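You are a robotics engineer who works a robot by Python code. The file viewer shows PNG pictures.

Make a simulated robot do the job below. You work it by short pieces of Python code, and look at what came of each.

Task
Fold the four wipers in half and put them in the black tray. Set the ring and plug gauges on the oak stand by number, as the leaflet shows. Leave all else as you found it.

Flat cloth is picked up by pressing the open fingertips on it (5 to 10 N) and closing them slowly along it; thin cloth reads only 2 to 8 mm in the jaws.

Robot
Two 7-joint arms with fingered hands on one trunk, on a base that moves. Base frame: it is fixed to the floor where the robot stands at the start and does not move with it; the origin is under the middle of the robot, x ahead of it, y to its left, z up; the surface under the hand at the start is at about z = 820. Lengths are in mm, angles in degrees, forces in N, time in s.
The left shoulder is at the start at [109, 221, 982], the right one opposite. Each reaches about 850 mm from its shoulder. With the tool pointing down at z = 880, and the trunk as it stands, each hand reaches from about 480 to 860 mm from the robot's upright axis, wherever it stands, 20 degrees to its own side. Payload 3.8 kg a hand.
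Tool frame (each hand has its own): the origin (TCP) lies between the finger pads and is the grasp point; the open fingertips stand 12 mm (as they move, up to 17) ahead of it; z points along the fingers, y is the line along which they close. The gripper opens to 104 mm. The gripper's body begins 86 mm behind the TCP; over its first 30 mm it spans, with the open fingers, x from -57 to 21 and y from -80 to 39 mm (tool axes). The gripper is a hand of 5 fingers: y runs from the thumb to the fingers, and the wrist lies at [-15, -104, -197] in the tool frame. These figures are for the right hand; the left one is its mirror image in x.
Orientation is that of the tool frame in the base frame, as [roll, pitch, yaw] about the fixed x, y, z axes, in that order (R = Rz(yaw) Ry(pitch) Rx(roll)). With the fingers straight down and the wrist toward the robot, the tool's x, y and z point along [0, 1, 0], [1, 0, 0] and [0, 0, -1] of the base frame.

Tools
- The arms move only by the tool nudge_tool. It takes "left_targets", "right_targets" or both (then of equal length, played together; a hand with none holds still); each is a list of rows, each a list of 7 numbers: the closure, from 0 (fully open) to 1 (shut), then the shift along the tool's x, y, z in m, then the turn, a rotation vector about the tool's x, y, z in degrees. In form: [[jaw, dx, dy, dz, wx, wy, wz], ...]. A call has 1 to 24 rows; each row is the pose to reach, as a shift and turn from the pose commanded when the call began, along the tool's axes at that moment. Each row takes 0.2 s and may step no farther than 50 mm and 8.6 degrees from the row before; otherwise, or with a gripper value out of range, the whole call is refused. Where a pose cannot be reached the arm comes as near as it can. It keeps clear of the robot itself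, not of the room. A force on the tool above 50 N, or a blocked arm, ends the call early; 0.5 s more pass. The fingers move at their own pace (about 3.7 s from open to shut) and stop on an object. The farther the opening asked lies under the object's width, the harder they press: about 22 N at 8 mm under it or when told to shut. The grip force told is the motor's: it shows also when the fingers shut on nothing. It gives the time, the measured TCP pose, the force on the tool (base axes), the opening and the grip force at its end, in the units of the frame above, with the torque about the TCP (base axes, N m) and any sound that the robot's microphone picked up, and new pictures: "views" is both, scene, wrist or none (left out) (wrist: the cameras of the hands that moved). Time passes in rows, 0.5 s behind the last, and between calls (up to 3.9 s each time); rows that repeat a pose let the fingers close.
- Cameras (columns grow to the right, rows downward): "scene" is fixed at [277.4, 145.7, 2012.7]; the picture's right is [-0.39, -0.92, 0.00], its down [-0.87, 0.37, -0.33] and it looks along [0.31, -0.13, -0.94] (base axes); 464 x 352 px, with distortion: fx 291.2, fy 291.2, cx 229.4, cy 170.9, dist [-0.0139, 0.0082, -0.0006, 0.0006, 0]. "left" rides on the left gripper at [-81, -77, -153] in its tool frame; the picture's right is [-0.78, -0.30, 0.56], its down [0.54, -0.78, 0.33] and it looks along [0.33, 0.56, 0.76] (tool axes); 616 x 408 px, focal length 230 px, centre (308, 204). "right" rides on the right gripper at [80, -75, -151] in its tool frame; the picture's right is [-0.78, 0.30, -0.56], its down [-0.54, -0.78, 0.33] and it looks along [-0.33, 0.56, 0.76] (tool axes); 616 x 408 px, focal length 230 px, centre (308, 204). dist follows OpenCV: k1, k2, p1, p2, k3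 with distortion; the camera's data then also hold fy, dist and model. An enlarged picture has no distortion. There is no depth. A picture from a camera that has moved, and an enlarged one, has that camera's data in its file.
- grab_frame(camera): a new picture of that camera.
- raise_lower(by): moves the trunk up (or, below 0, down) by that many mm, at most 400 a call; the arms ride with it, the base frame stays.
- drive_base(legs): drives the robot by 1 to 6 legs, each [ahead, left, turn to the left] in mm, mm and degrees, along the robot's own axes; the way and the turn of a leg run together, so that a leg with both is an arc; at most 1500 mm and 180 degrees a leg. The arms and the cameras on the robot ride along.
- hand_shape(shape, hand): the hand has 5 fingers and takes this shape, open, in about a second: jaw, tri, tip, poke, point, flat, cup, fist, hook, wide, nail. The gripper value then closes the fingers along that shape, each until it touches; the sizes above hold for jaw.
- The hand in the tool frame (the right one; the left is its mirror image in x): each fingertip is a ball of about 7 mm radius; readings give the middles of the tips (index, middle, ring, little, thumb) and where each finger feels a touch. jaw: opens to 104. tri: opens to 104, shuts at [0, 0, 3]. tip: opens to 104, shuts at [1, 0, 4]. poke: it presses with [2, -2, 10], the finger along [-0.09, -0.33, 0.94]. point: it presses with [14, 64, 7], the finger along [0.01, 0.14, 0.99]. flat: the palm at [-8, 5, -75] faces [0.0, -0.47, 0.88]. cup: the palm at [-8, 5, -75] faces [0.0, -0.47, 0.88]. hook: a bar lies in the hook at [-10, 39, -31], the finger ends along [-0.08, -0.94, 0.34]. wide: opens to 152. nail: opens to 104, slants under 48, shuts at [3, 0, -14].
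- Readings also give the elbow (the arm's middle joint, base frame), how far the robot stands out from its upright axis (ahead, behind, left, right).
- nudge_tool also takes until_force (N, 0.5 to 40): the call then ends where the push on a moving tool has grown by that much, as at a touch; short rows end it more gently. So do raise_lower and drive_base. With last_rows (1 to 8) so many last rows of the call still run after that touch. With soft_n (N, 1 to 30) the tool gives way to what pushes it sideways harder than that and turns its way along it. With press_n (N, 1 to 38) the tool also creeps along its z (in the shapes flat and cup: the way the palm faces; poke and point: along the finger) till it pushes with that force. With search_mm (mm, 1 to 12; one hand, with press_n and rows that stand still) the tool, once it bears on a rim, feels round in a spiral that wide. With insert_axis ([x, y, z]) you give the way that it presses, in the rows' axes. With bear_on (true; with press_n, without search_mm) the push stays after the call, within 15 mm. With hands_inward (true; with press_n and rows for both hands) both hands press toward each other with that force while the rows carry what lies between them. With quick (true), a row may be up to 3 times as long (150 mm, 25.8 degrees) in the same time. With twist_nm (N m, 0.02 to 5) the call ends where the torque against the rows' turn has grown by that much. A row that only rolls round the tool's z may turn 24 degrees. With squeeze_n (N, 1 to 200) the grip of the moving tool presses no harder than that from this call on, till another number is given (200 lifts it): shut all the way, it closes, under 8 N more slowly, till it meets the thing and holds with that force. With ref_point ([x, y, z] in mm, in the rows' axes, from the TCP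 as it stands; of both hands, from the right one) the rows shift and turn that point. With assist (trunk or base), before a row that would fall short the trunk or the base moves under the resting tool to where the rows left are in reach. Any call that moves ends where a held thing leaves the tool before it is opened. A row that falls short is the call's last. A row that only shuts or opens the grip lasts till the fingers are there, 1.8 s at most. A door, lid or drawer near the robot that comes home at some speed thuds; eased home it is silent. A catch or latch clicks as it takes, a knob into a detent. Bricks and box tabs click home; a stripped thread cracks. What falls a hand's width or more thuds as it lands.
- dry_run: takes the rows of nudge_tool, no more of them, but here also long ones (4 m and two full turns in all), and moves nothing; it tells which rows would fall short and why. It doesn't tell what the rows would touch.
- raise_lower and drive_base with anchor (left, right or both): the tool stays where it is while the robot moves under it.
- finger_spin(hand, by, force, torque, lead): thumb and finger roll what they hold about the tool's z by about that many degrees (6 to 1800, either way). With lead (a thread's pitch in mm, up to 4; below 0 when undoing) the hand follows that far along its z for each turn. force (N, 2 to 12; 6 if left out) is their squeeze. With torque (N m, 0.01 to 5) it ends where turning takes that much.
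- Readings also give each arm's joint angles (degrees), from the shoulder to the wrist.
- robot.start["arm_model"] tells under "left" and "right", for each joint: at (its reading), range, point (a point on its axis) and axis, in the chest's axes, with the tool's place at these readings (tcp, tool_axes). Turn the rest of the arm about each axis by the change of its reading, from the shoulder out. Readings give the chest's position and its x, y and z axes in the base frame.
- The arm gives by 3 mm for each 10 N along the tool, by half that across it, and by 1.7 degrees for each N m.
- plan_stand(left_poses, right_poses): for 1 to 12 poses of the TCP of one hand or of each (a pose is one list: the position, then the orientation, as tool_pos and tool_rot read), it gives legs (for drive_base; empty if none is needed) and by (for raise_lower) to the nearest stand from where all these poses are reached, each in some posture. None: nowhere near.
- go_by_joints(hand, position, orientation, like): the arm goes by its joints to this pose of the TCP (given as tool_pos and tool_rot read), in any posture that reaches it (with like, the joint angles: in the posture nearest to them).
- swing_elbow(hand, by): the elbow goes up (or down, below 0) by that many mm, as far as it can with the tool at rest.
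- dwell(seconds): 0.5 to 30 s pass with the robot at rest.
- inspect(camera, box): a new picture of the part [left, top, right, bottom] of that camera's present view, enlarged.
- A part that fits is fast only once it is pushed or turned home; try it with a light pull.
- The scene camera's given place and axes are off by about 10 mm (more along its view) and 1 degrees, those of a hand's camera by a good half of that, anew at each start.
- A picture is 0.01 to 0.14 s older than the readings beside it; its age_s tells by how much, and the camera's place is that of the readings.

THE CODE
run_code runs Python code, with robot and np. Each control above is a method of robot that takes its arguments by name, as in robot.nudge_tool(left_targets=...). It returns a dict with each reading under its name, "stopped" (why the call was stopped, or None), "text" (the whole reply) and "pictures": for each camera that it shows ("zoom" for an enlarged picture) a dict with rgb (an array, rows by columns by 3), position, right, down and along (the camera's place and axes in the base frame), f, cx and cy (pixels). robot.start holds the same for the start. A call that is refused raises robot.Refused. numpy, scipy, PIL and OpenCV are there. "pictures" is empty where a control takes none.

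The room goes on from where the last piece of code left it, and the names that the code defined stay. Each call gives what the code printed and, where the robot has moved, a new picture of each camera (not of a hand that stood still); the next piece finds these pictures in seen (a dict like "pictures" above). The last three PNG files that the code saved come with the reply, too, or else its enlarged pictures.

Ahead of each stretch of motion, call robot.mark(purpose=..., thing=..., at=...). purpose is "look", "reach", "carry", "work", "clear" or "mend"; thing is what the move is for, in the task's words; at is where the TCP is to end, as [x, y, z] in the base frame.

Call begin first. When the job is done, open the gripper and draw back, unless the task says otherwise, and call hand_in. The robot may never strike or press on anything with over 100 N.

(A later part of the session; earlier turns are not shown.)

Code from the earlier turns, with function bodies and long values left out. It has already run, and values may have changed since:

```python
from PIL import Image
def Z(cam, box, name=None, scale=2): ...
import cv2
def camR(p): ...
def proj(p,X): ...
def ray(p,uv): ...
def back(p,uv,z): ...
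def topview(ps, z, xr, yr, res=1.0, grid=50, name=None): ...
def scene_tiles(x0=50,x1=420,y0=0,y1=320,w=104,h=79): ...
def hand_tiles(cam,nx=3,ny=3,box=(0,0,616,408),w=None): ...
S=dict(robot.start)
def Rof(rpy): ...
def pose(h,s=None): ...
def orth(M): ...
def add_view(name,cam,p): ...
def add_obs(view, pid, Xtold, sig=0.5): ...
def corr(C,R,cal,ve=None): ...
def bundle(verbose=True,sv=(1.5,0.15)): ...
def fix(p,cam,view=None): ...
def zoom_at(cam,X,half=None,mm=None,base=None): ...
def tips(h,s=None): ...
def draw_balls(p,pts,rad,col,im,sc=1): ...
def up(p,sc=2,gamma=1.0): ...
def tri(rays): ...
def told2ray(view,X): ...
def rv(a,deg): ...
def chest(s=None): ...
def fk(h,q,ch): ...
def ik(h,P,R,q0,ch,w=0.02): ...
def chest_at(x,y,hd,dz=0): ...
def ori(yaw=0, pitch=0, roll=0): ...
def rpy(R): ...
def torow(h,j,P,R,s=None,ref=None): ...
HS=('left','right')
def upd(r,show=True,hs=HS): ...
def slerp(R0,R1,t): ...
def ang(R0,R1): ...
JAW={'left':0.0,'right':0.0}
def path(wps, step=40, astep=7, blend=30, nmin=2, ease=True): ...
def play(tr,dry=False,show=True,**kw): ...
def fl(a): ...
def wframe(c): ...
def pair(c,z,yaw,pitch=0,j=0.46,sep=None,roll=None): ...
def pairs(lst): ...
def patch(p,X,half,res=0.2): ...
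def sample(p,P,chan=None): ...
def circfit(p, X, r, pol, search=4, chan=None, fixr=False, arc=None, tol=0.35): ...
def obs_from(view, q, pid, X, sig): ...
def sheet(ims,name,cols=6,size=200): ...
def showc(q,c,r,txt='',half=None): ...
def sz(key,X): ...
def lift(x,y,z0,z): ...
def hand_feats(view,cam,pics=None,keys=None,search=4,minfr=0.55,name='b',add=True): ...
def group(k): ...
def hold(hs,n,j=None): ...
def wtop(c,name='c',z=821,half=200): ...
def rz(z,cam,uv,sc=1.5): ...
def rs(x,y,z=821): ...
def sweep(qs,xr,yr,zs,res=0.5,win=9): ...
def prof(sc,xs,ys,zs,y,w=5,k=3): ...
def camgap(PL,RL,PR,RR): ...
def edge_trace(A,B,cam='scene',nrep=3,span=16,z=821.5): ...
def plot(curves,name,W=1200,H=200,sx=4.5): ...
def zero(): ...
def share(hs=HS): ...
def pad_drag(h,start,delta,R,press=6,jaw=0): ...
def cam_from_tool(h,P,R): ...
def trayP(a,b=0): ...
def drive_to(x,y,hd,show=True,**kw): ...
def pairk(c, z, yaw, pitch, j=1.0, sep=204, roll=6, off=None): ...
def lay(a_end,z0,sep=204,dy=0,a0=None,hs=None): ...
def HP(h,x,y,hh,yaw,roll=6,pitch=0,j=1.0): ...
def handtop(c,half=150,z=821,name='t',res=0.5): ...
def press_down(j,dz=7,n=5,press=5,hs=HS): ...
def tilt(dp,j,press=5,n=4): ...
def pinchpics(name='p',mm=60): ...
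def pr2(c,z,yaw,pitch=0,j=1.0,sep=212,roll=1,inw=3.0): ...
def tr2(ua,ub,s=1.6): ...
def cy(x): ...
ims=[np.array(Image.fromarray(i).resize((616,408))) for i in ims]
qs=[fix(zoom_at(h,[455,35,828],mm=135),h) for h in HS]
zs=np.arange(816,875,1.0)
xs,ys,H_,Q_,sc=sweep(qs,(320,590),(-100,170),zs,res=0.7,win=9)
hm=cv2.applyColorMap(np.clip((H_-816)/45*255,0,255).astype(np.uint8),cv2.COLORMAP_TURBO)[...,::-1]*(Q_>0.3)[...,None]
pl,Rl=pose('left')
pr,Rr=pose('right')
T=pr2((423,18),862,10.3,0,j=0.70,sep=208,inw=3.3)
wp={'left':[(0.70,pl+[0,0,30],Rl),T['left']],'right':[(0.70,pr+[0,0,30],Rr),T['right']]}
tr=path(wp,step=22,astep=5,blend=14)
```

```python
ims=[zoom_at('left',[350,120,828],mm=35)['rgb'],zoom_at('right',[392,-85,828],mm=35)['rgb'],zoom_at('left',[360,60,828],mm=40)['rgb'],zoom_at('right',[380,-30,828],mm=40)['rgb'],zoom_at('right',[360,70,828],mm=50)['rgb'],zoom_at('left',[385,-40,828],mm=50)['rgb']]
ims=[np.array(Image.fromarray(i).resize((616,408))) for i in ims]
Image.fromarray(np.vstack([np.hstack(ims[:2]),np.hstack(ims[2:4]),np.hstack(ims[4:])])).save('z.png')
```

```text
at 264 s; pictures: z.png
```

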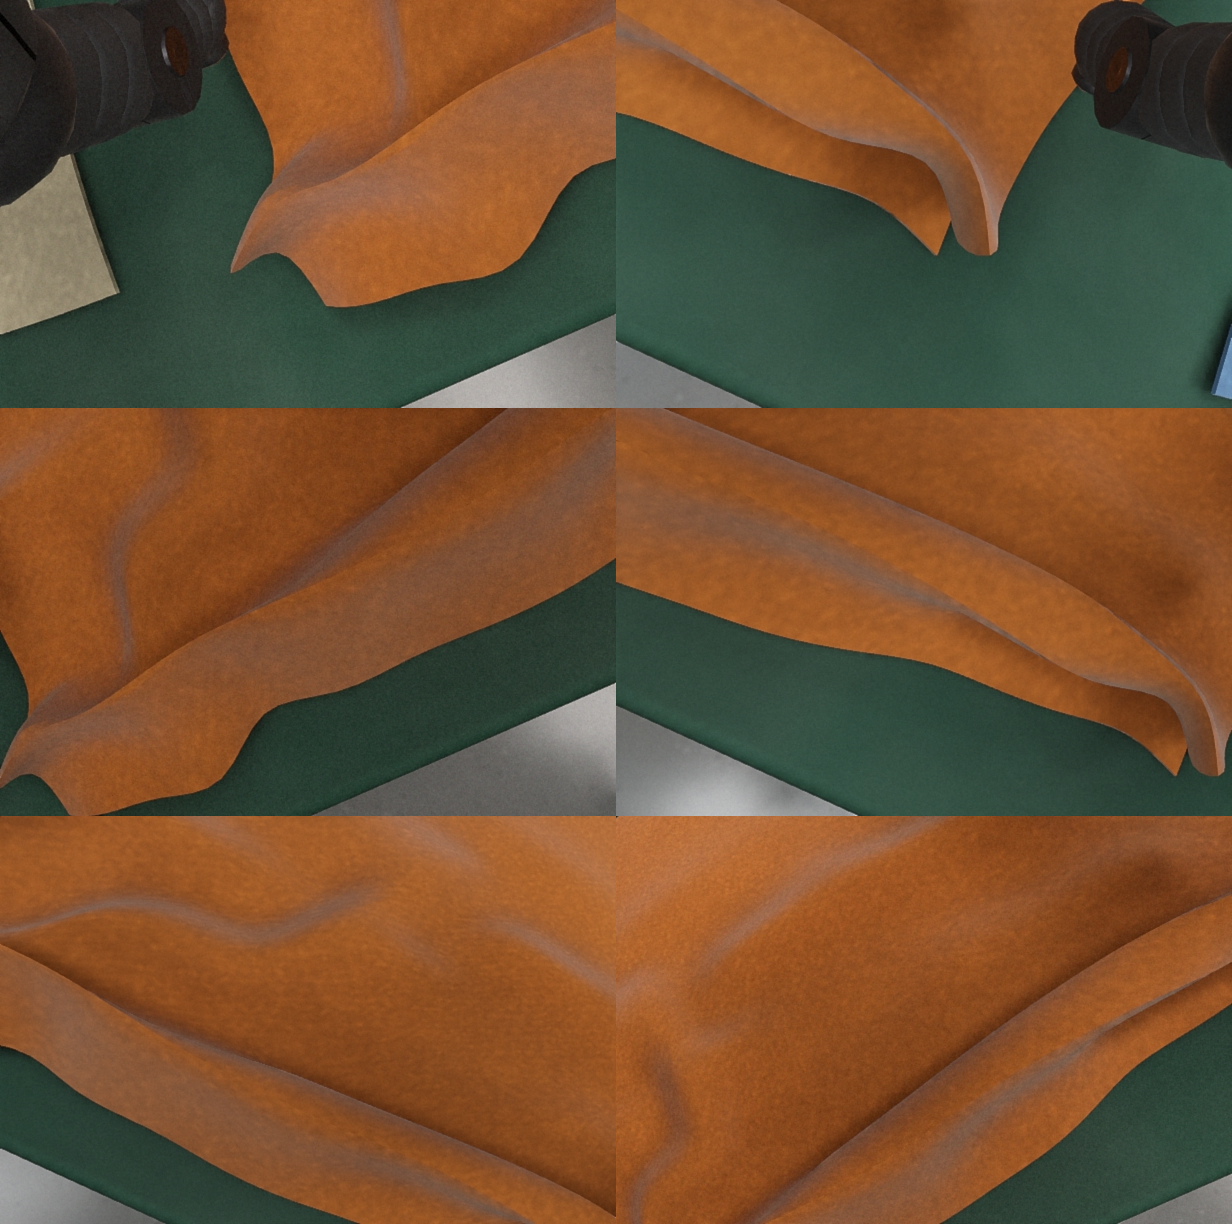

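```python
robot.mark(purpose='reach',thing='orange wiper',at=[442,-84,832])
RLc=ori(7,0,-1); RRc=ori(13.6,-1,1)
PL=np.array([404.5,120.5,841.]); PR=np.array([442,-84,841.])
print(camgap(PL,RLc,PR,RRc))
r=play(path({'left':[(0.71,PL,RLc)],'right':[(0.71,PR,RRc)]},step=14,astep=4),show=False)
zero()
r=press_down(0.70); share()
for h in HS: print(h,tips(h)[[0,1,4]].round(1).tolist())
handtop((450,20),half=170); pinchpics()
```

```text
17.698578171882325
t 267.6 stopped: None base [-100.7, -3.6, 0.4] chest z 995.6
  left [404.5, 120.8, 832.6] [-179.9, 1.2, 97.1] F [0.5, 0.6, 6.0] w 31.6 g 0.1 q [106, 54, -76, 132, 58, -93, 81]
  right [441.9, -83.3, 832.7] [-179.2, -1.0, 103.6] F [-0.2, 0.7, 7.4] w 28.6 g 0.0 q [104, 48, -74, 121, 61, -82, 59]
   left_mean force [0.7, 0.58, 6.67]
   right_mean force [0.13, 0.87, 7.47]
   left joints allow a turn about the tool's z of [240.0, -100.0]
   right joints allow a turn about the tool's z of [150.0, -210.0]
left load 6.0 centre x,y 1.5 -7.0 tips [[-9.5, 23.4, 3.9], [8.1, 21.5, 4.2], [0.3, -23.0, 2.6]]
right load 6.7 centre x,y -0.1 11.8 tips [[8.9, 21.4, 4.0], [-9.5, 21.2, 4.0], [-0.1, -23.5, 2.5]]
left [[428.9, 114.2, 828.9], [424.8, 131.4, 828.2], [381.6, 118.2, 830.0]]
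right [[460.5, -69.6, 828.6], [464.7, -87.5, 828.2], [419.0, -88.9, 830.5]]
at 268 s; pictures: scene, right, left, _t.png, t.png, p.png
```

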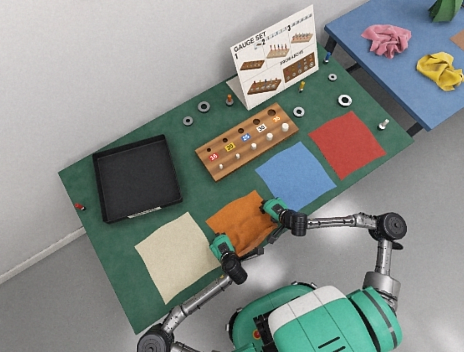

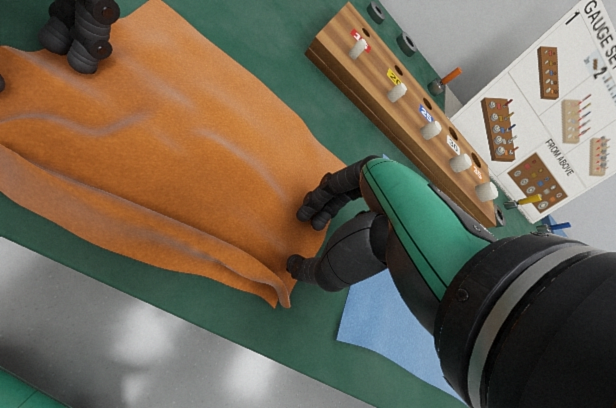

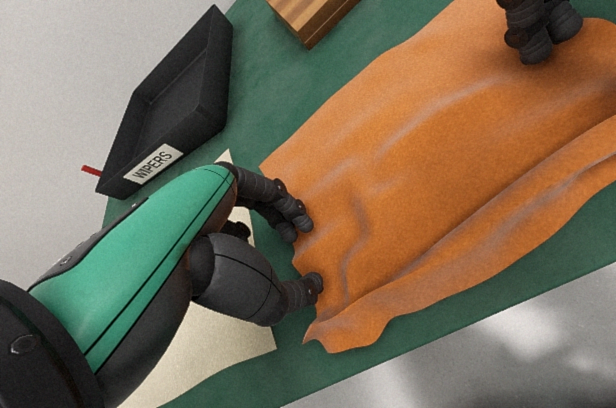

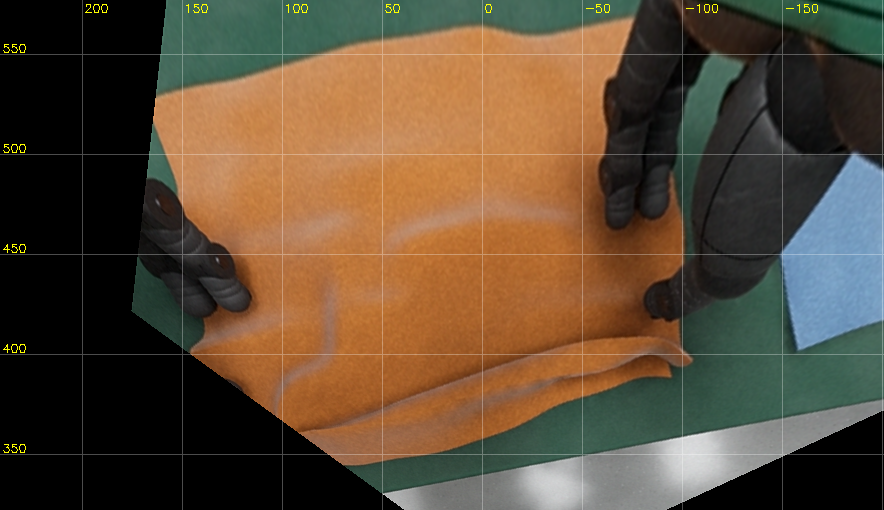

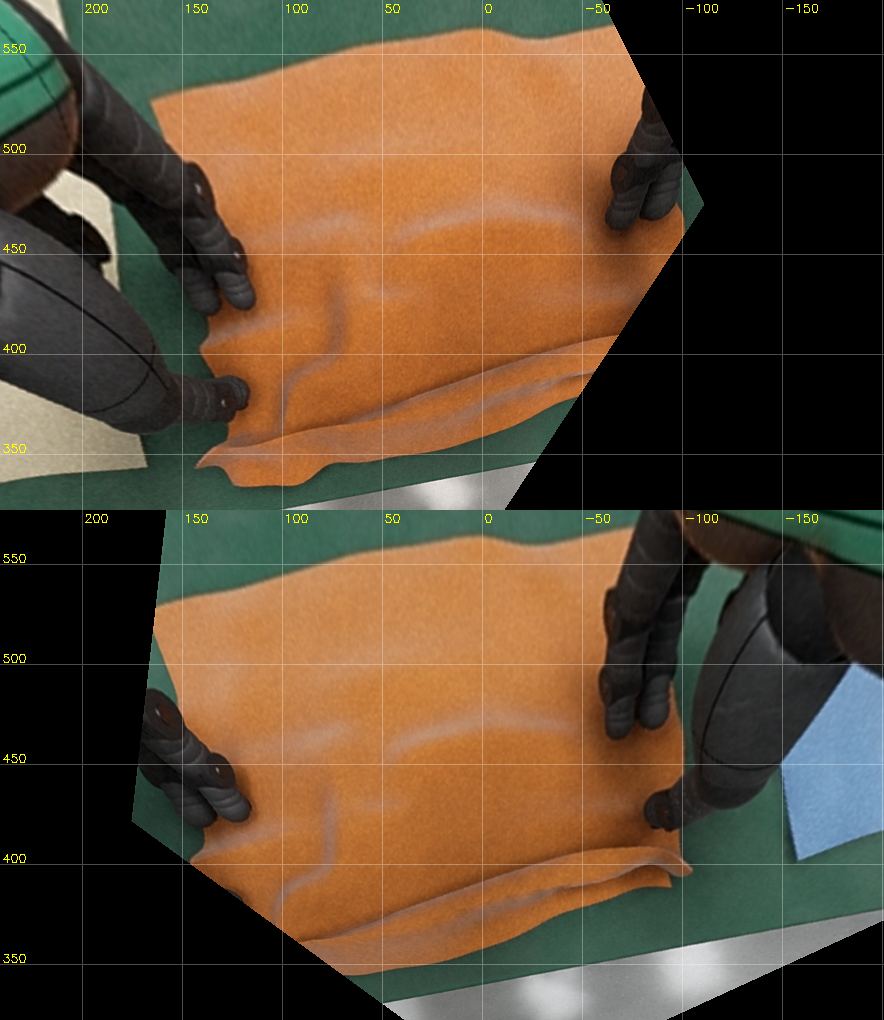

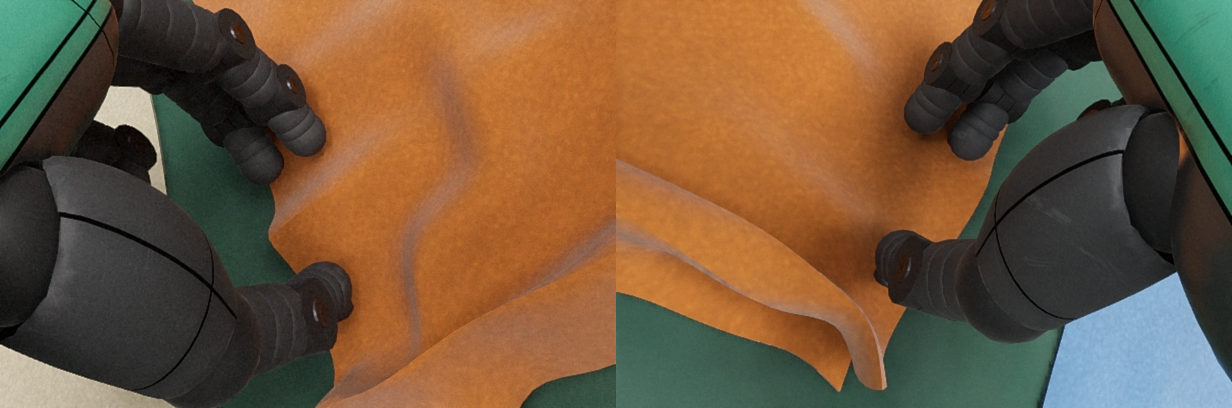

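```python
robot.mark(purpose='work',thing='orange wiper',at=[442,-83,832])
def close_pinch(dp,j0=0.70,press=4):
    rows={h+'_targets':[[j0,0,0,0,-dp[h],0,0],[1.0,0,0,0,-dp[h],0,0]]+[[1.0,0,0,0,-dp[h],0,0]]*3 for h in dp}
    r=upd(robot.nudge_tool(**rows,press_n=press),True,list(dp))
    for h in dp: JAW[h]=1.0
    share(list(dp)); return r
r=close_pinch({'left':-0.2,'right':0.3})
pinchpics(); handtop((450,20),half=170)
```

```text
t 270.9 stopped: None base [-100.7, -3.6, 0.4] chest z 995.7
  left [404.4, 119.8, 832.4] [-179.9, 1.1, 97.1] F [-1.0, 0.2, 5.3] w 0.0 g 22.5 q [106, 54, -76, 132, 58, -93, 81]
  right [441.9, -84.3, 830.5] [-179.3, -1.0, 103.5] F [1.3, 0.5, 3.4] w 0.0 g 21.6 q [103, 48, -74, 121, 61, -82, 59]
   left_mean force [0.35, 0.51, 3.53]
   right_mean force [0.66, 0.53, 1.74]
   left joints allow a turn about the tool's z of [240.0, -100.0]
   right joints allow a turn about the tool's z of [150.0, -210.0]
left load 5.3 centre x,y -11.0 8.9 tips [[-10.3, 7.7, 4.3], [14.2, 4.0, 3.2], [-0.4, 0.0, 3.0]]
right load 2.7 centre x,y -4.2 2.5 tips [[7.9, -3.4, 2.1], [-9.0, 12.6, 1.8], [-1.6, 6.2, 1.0]]
at 271 s; pictures: scene, right, left, p.png, _t.png, t.png
```

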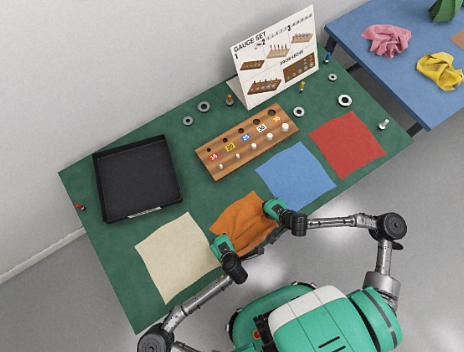

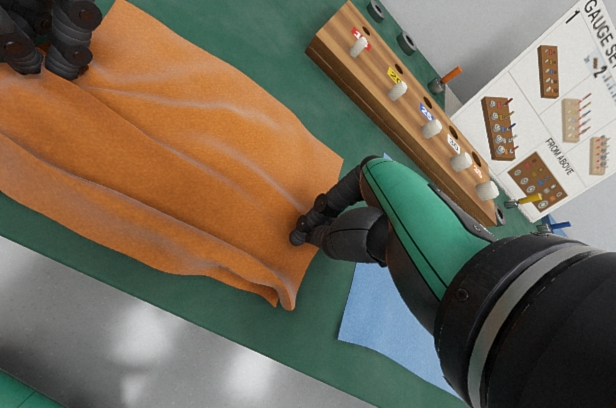

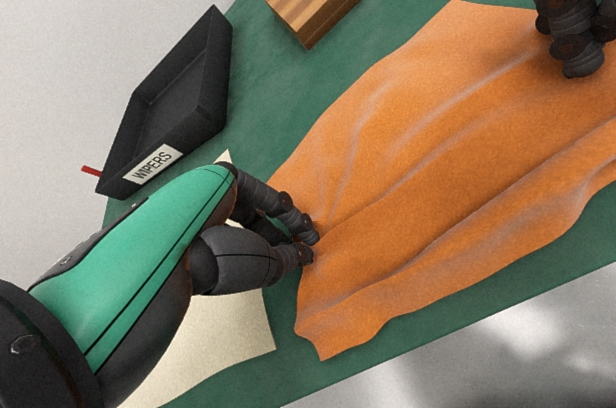

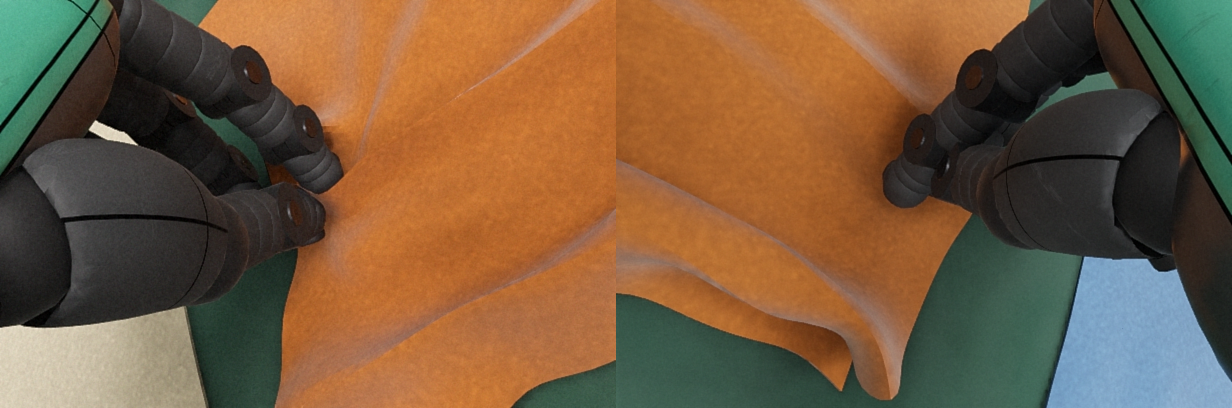

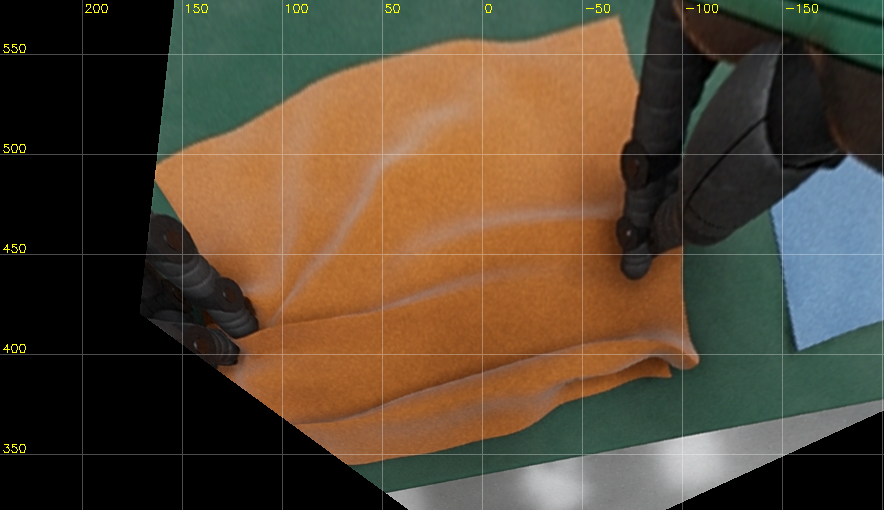

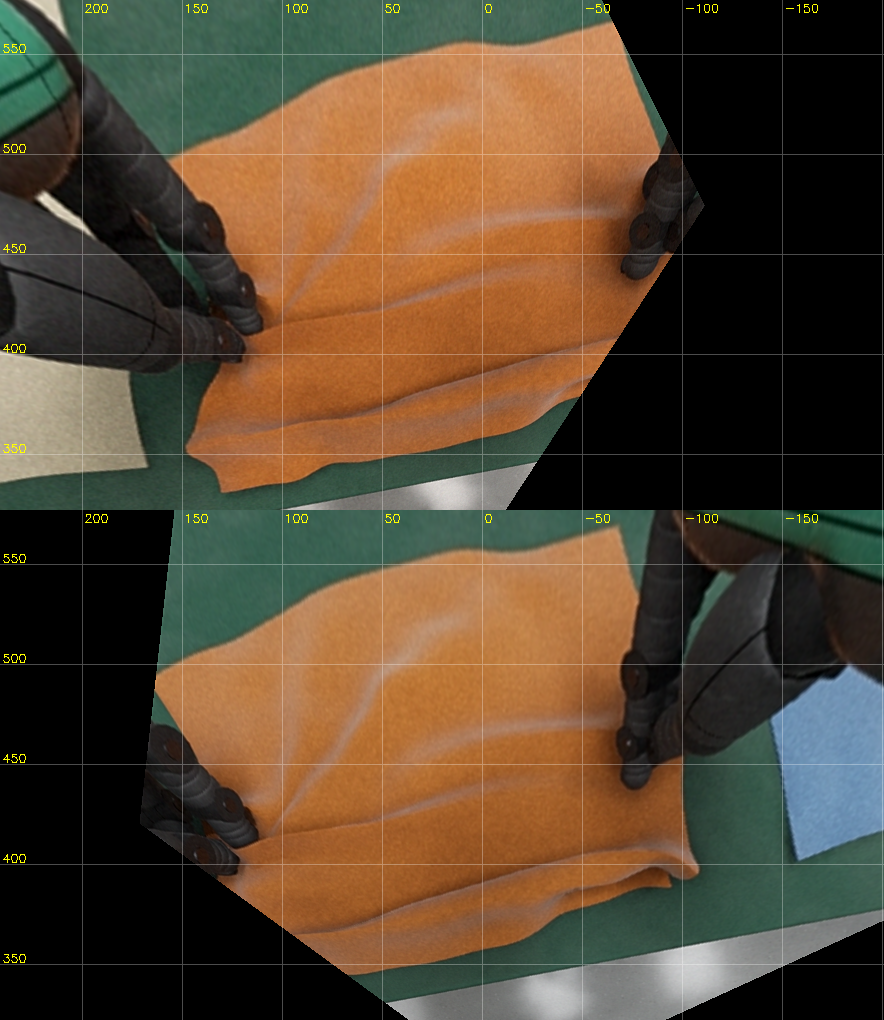

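```python
robot.mark(purpose='mend',thing='orange wiper',at=[442,-84,832])
pl,Rl=pose('left'); pr,Rr=pose('right')
tr={'left':[(1.0,pl+[0,0,dz],Rl) for dz in (3,8,13,17,20,20,20)],'right':[(j,pr+[0,0,dz],Rr) for j,dz in ((1.0,4),(0.7,8),(0.7,9),(0.7,9),(0.7,9),(0.7,9),(0.7,9))]}
r=play(tr)
pinchpics(); handtop((450,20),half=170)
```

```text
t 272.4 stopped: None base [-100.7, -3.6, 0.4] chest z 995.6
  left [405.1, 120.2, 850.6] [-179.8, 1.1, 97.1] F [0.6, 0.3, -0.7] w 0.0 g 22.0 q [108, 53, -74, 131, 61, -95, 80]
  right [441.8, -83.2, 837.7] [-179.1, -1.0, 103.6] F [0.4, 0.5, 0.3] w 31.3 g 0.0 q [104, 48, -74, 121, 62, -82, 59]
   left_mean force [0.68, 0.33, -0.45]
   right_mean force [0.44, 0.49, 0.3]
   left joints allow a turn about the tool's z of [230.0, -120.0]
   right joints allow a turn about the tool's z of [150.0, -200.0]
at 272 s; pictures: scene, right, left, p.png, _t.png, t.png
```

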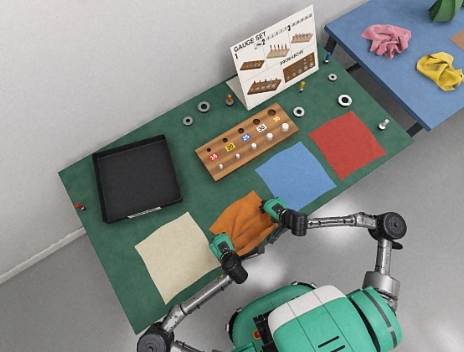

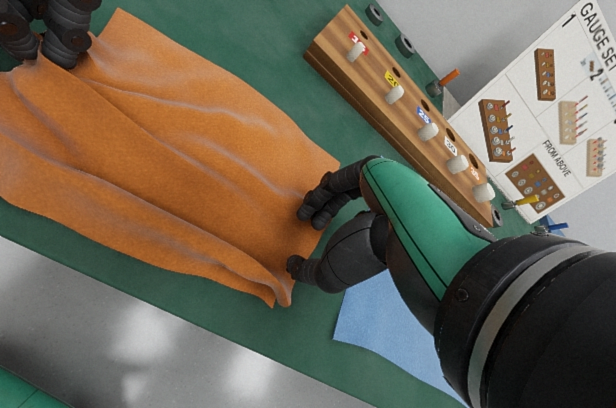

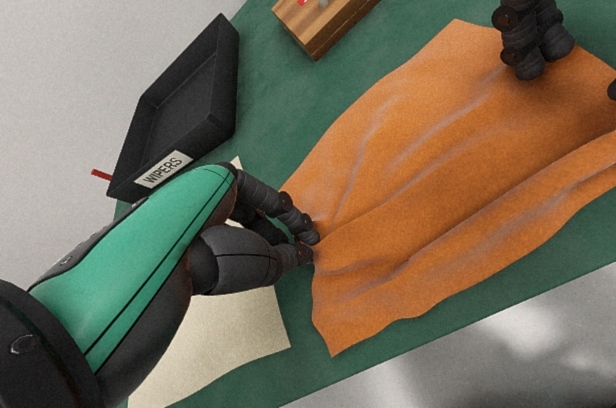

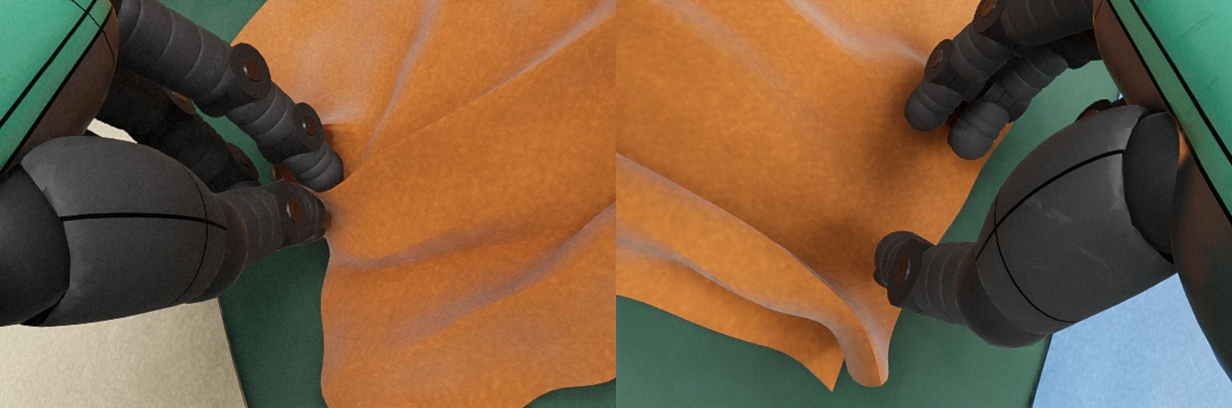

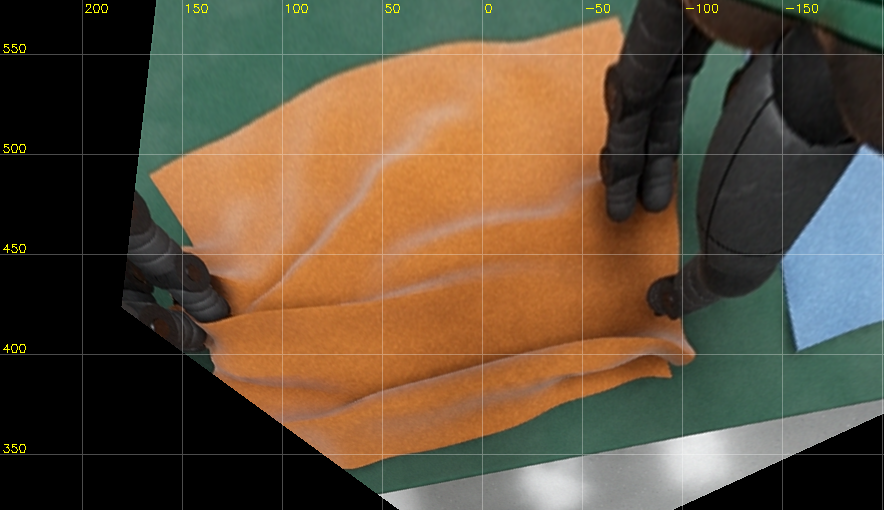

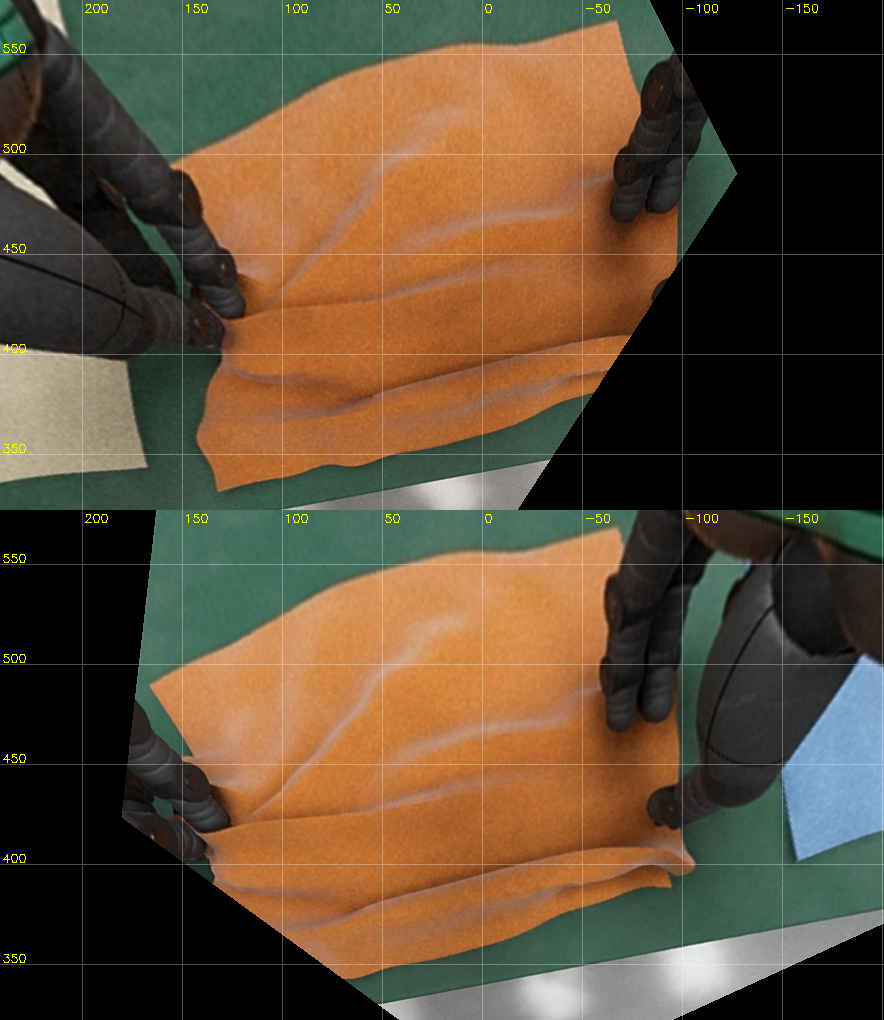

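```python
pr,Rr=pose('right'); Rn=ori(13.6,-0.5,1); P=np.array([444.5,-82.5,833.5])
rows=[torow('right',0.70,pr+(P-pr)*k,Rn) for k in (0.6,1,1,1,1,1)]
r=upd(robot.nudge_tool(right_targets=rows,press_n=8),True,['right']); share(['right'])
print(tips('right')[[0,1,4]].round(1).tolist()); pinchpics()
```

```text
t 274.1 stopped: None base [-100.7, -3.6, 0.4] chest z 995.6
  right [443.7, -83.0, 832.8] [-179.8, -0.7, 103.5] F [-1.6, -1.0, 7.0] w 30.0 g 0.1 q [103, 48, -74, 121, 60, -82, 59]
   left_mean force [0.4, 0.23, -0.31]
   right_mean force [-1.07, -1.05, 9.14]
   right joints allow a turn about the tool's z of [150.0, -210.0]
right load 6.3 centre x,y 4.5 6.2 tips [[8.6, 22.2, 4.2], [-7.4, 22.2, 4.0], [-0.1, -22.9, 2.8]]
[[463.3, -69.4, 828.6], [467.0, -85.0, 828.6], [421.4, -88.4, 830.1]]
at 274 s; pictures: scene, right, p.png
```

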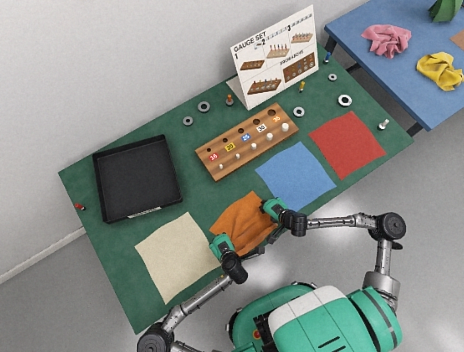

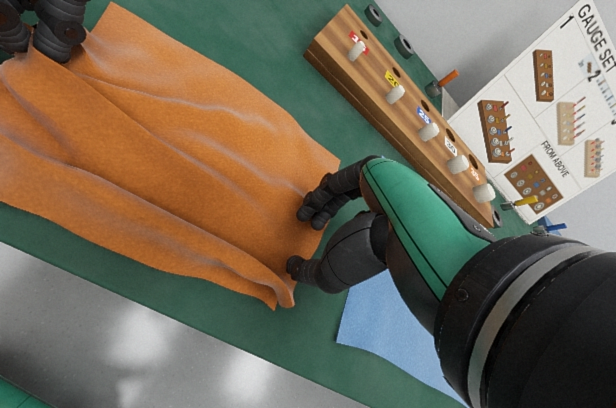

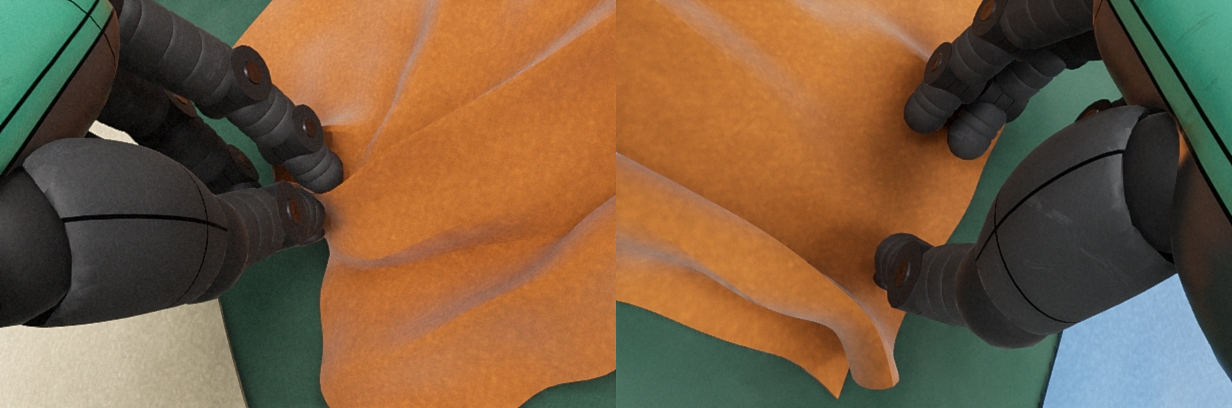

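```python
r=close_pinch({'right':0.0},press=8)
pinchpics(); handtop((450,20),half=170)
```

```text
t 276.8 stopped: None base [-100.8, -3.6, 0.4] chest z 995.7
  right [444.5, -82.7, 831.5] [-179.9, -0.9, 103.6] F [0.1, 0.9, 9.6] w 0.0 g 0.0 q [103, 48, -74, 121, 60, -82, 59]
   left_mean force [0.42, 0.02, -0.48]
   right_mean force [1.02, 1.06, 7.35]
   right joints allow a turn about the tool's z of [150.0, -210.0]
right load 8.9 centre x,y 7.0 -2.7 tips [[8.0, -1.0, 3.2], [-8.7, 4.0, 2.0], [-0.7, -3.7, 0.7]]
at 277 s; pictures: scene, right, p.png, _t.png, t.png
```

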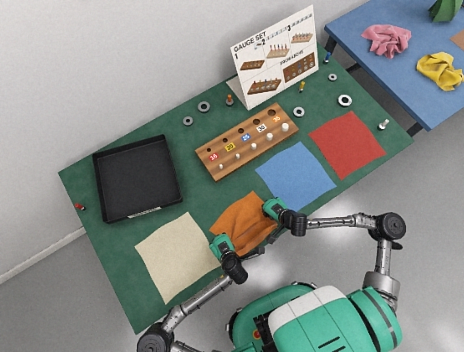

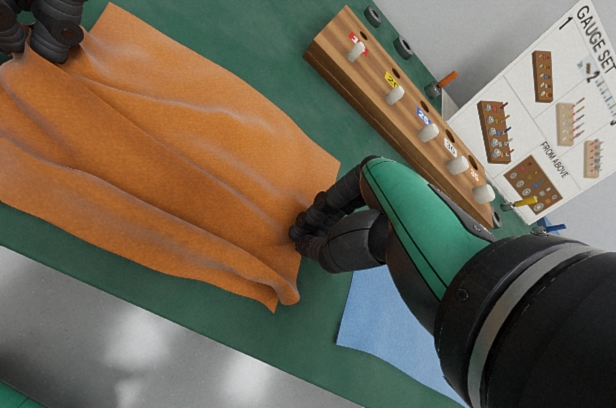

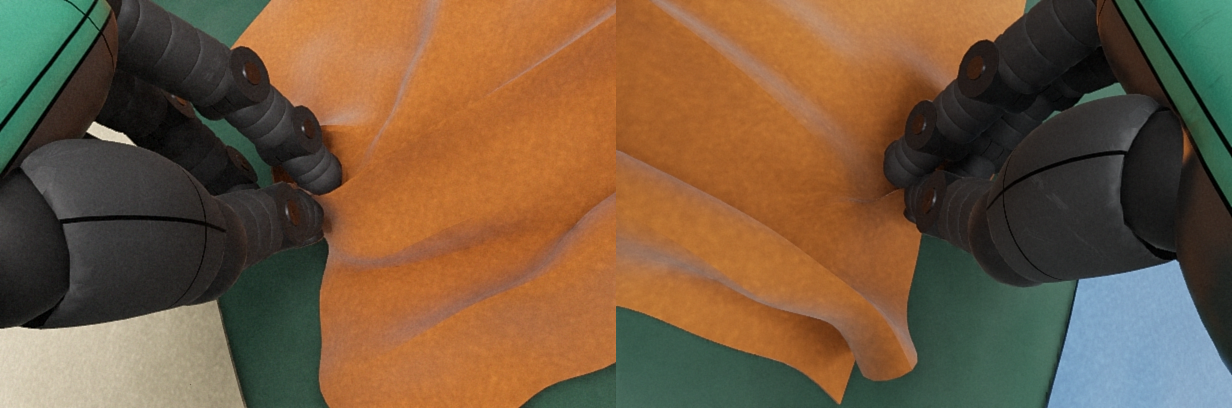

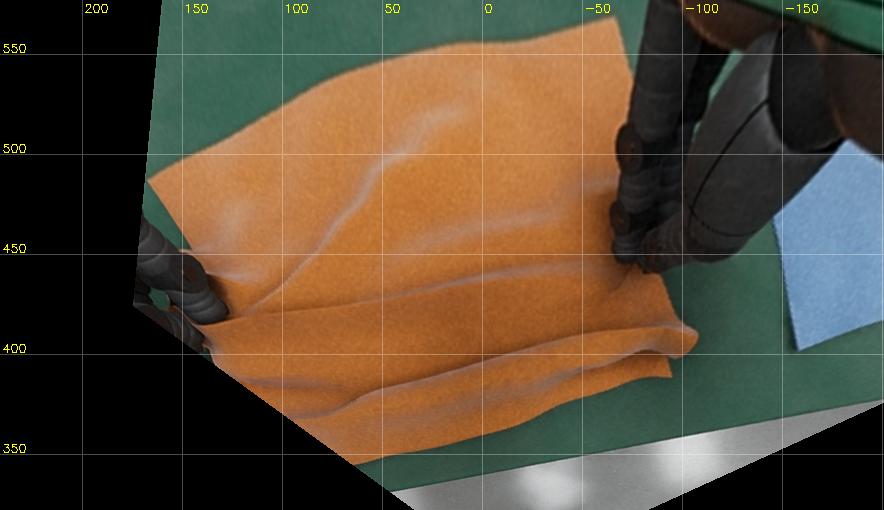

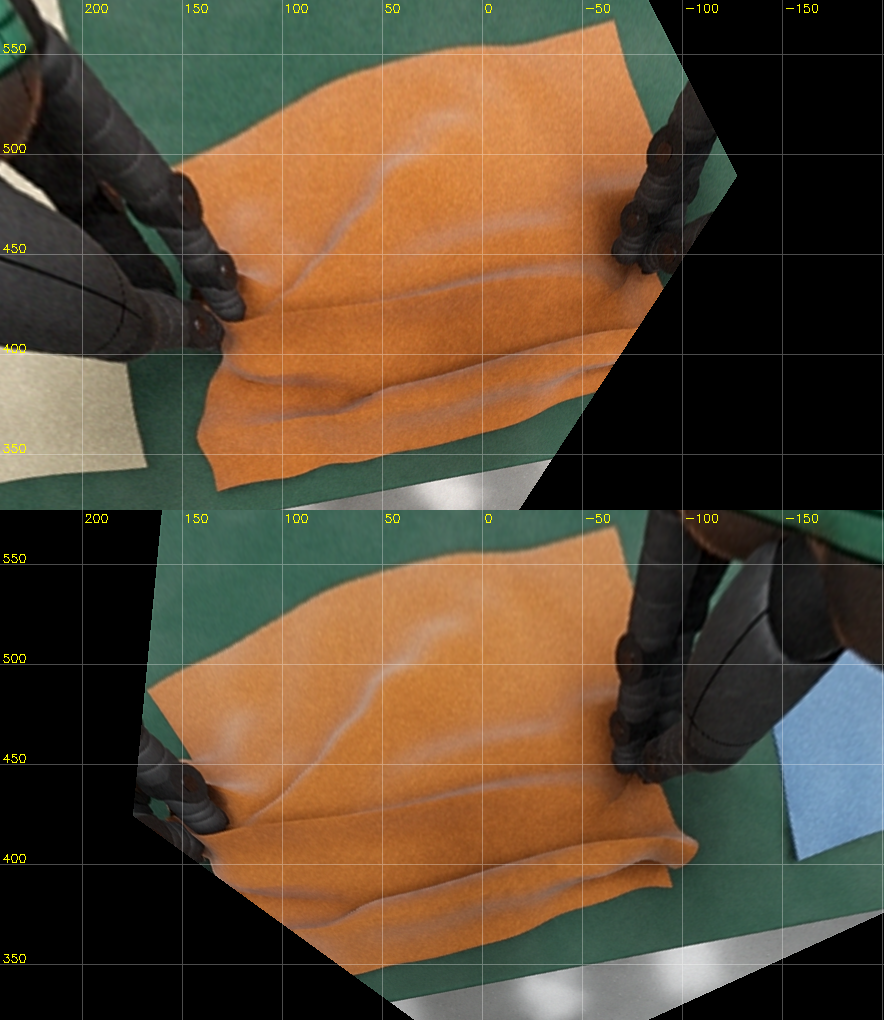

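```python
r=upd(robot.nudge_tool(right_targets=[[1.0,0,0,0,0,0,0]]*4,press_n=2),True,['right']); share(['right'])
p,R=pose('right')
ims=[zoom_at('right',p+[0,0,-4],mm=28)['rgb'],zoom_at('left',p+[0,0,-4],mm=40)['rgb']]
Image.fromarray(np.hstack([np.array(Image.fromarray(i).resize((616,408))) for i in ims])).save('p.png')
print({k:v for k,v in S.items() if 'touch' in k})
```

```text
t 278.5 stopped: stopped in row 4 (right hand): the held thing left the tool; the commanded pose is now the measured one base [-100.7, -3.6, 0.4] chest z 995.6
  right [444.7, -82.6, 833.2] [-179.5, -0.7, 103.6] F [0.6, 0.2, 0.9] w 0.0 g 22.1 q [103, 48, -74, 121, 61, -82, 59]
   left_mean force [0.52, 0.08, -0.55]
   right_mean force [1.46, 0.87, 5.88]
   right joints allow a turn about the tool's z of [150.0, -210.0]
   stopped in row 4 (right hand) the held thing left the tool; the commanded pose is now the measured one
right no load [[9.7, 1.4, 4.0], [-8.8, -0.1, 4.5], [0.3, 0.2, 2.1]]
{}
at 279 s; pictures: scene, p.png
```

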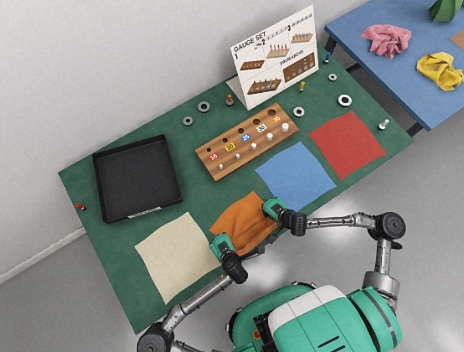

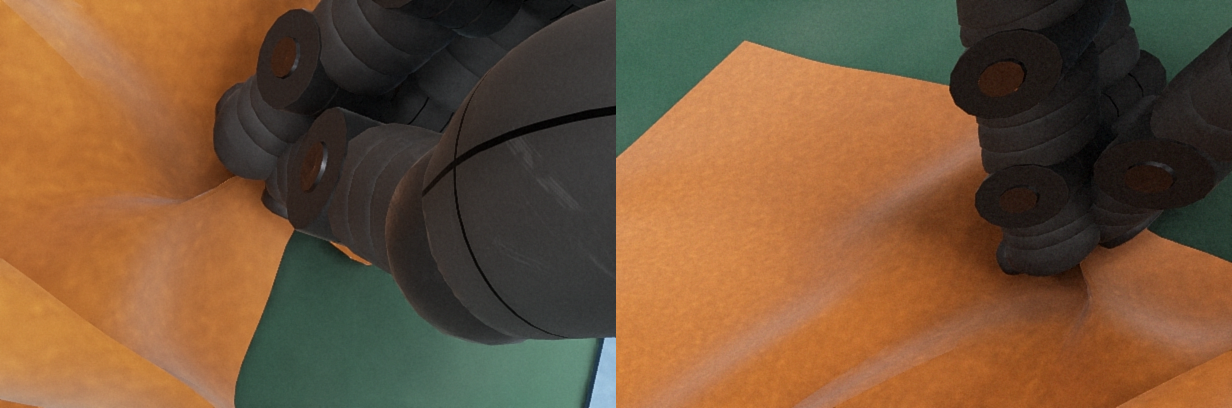

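```python
pr,Rr=pose('right')
r=play({'right':[(1.0,pr+[0,0,dz],Rr) for dz in (3,8,13,17)]})
p,R=pose('right')
ims=[zoom_at('right',p+[0,0,-12],mm=45)['rgb'],zoom_at('left',p+[0,0,-12],mm=50)['rgb']]
Image.fromarray(np.hstack([np.array(Image.fromarray(i).resize((616,408))) for i in ims])).save('p.png')
handtop((450,20),half=170); print(S['right_fingertips'])
```

```text
t 279.9 stopped: None base [-100.7, -3.6, 0.4] chest z 995.6
  right [444.9, -82.0, 850.0] [-179.6, -0.7, 103.6] F [0.3, 0.3, 0.1] w 0.0 g 16.8 q [105, 47, -72, 120, 63, -84, 58]
   right joints allow a turn about the tool's z of [150.0, -200.0]
[[9.5, 2.4, 4.3], [-9.1, 2.2, 4.1], [-25.0, -5.2, -63.0], [-37.1, -6.2, -68.6], [0.0, -1.5, 1.9]]
at 280 s; pictures: scene, right, p.png, _t.png, t.png
```

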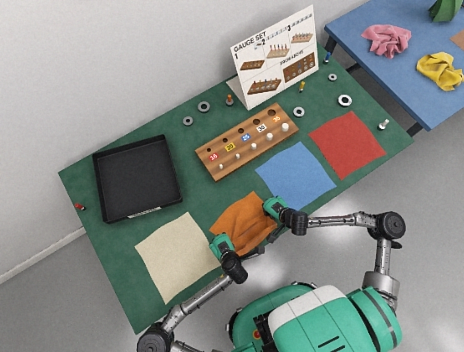

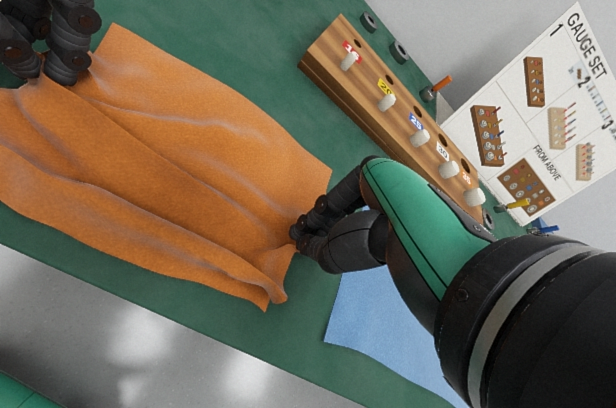

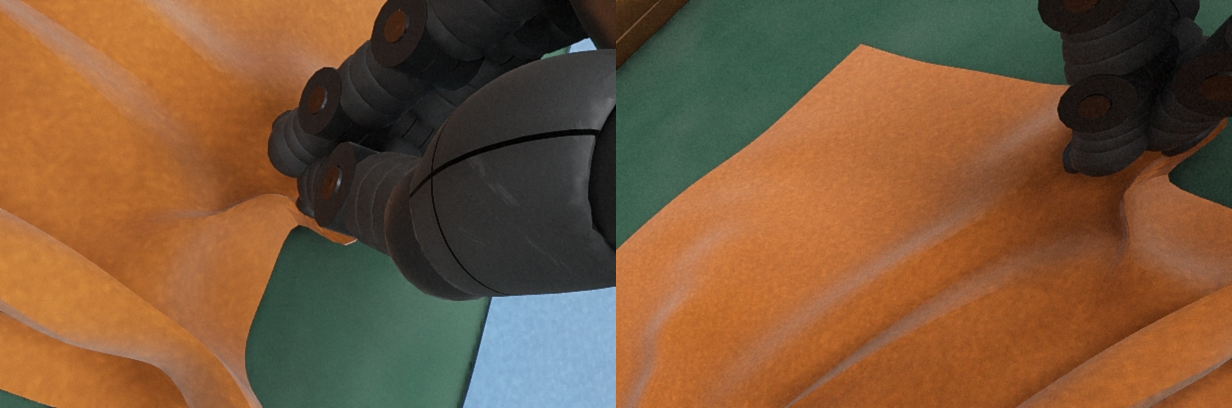

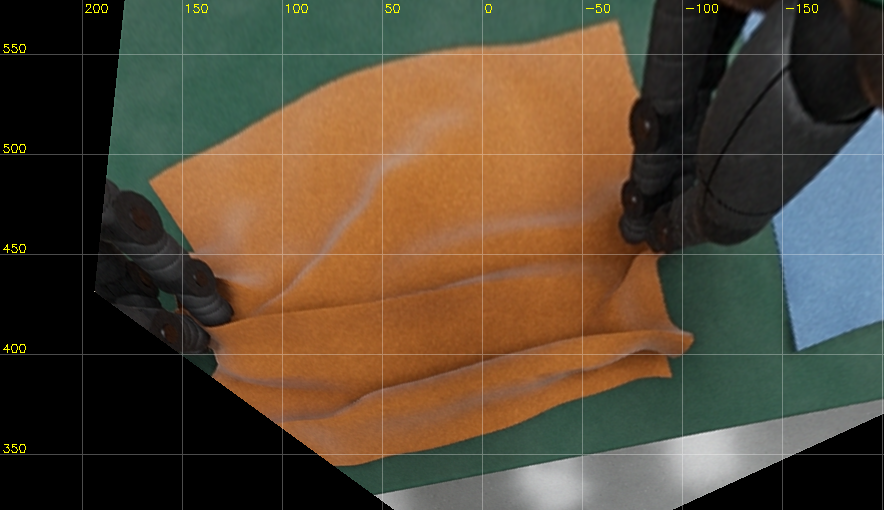

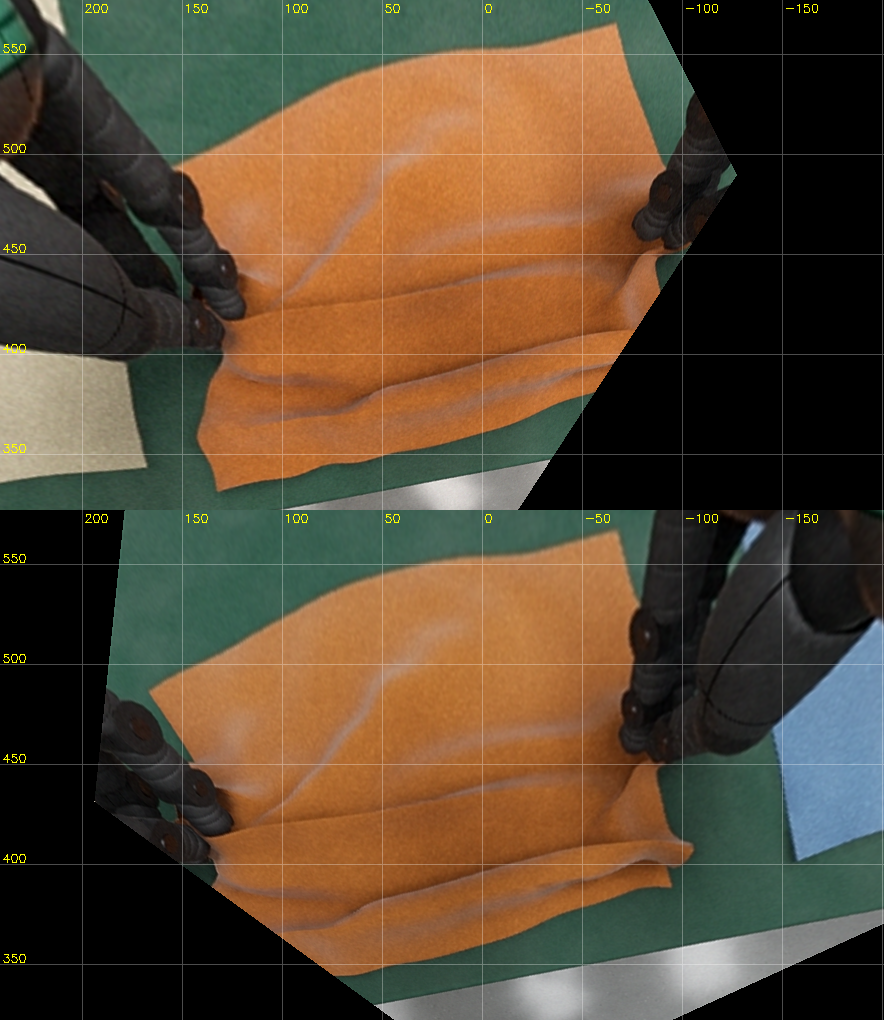

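```python
pr,Rr=pose('right')
r=play({'right':[(0.68,pr+[0,-4,0],Rr)]*7})
p,R=pose('right')
ims=[zoom_at('right',p+[0,0,-20],mm=40)['rgb'],zoom_at('left',p+[0,0,-20],mm=50)['rgb']]
Image.fromarray(np.hstack([np.array(Image.fromarray(i).resize((616,408))) for i in ims])).save('p.png')
za=fix(zoom_at('right',p+[0,0,-20],mm=40),'right'); zb=fix(zoom_at('left',p+[0,0,-20],mm=50),'left')
handtop((450,-60),half=90,res=0.3); print(S['right_fingertips'])
```

```text
t 282.0 stopped: None base [-100.7, -3.6, 0.4] chest z 995.6
  right [444.9, -86.5, 850.0] [-179.5, -0.7, 103.6] F [0.5, 0.4, 0.3] w 34.8 g 0.0 q [105, 48, -72, 121, 63, -84, 57]
   left_mean force [0.45, 0.34, -0.57]
   right_mean force [0.43, 0.39, 0.25]
   right joints allow a turn about the tool's z of [150.0, -200.0]
[[8.9, 24.2, 3.7], [-8.7, 24.0, 3.6], [-24.6, -6.3, -54.9], [-36.4, -7.3, -62.2], [0.2, -24.1, 1.5]]
at 282 s; pictures: scene, right, p.png, _t.png, t.png
```

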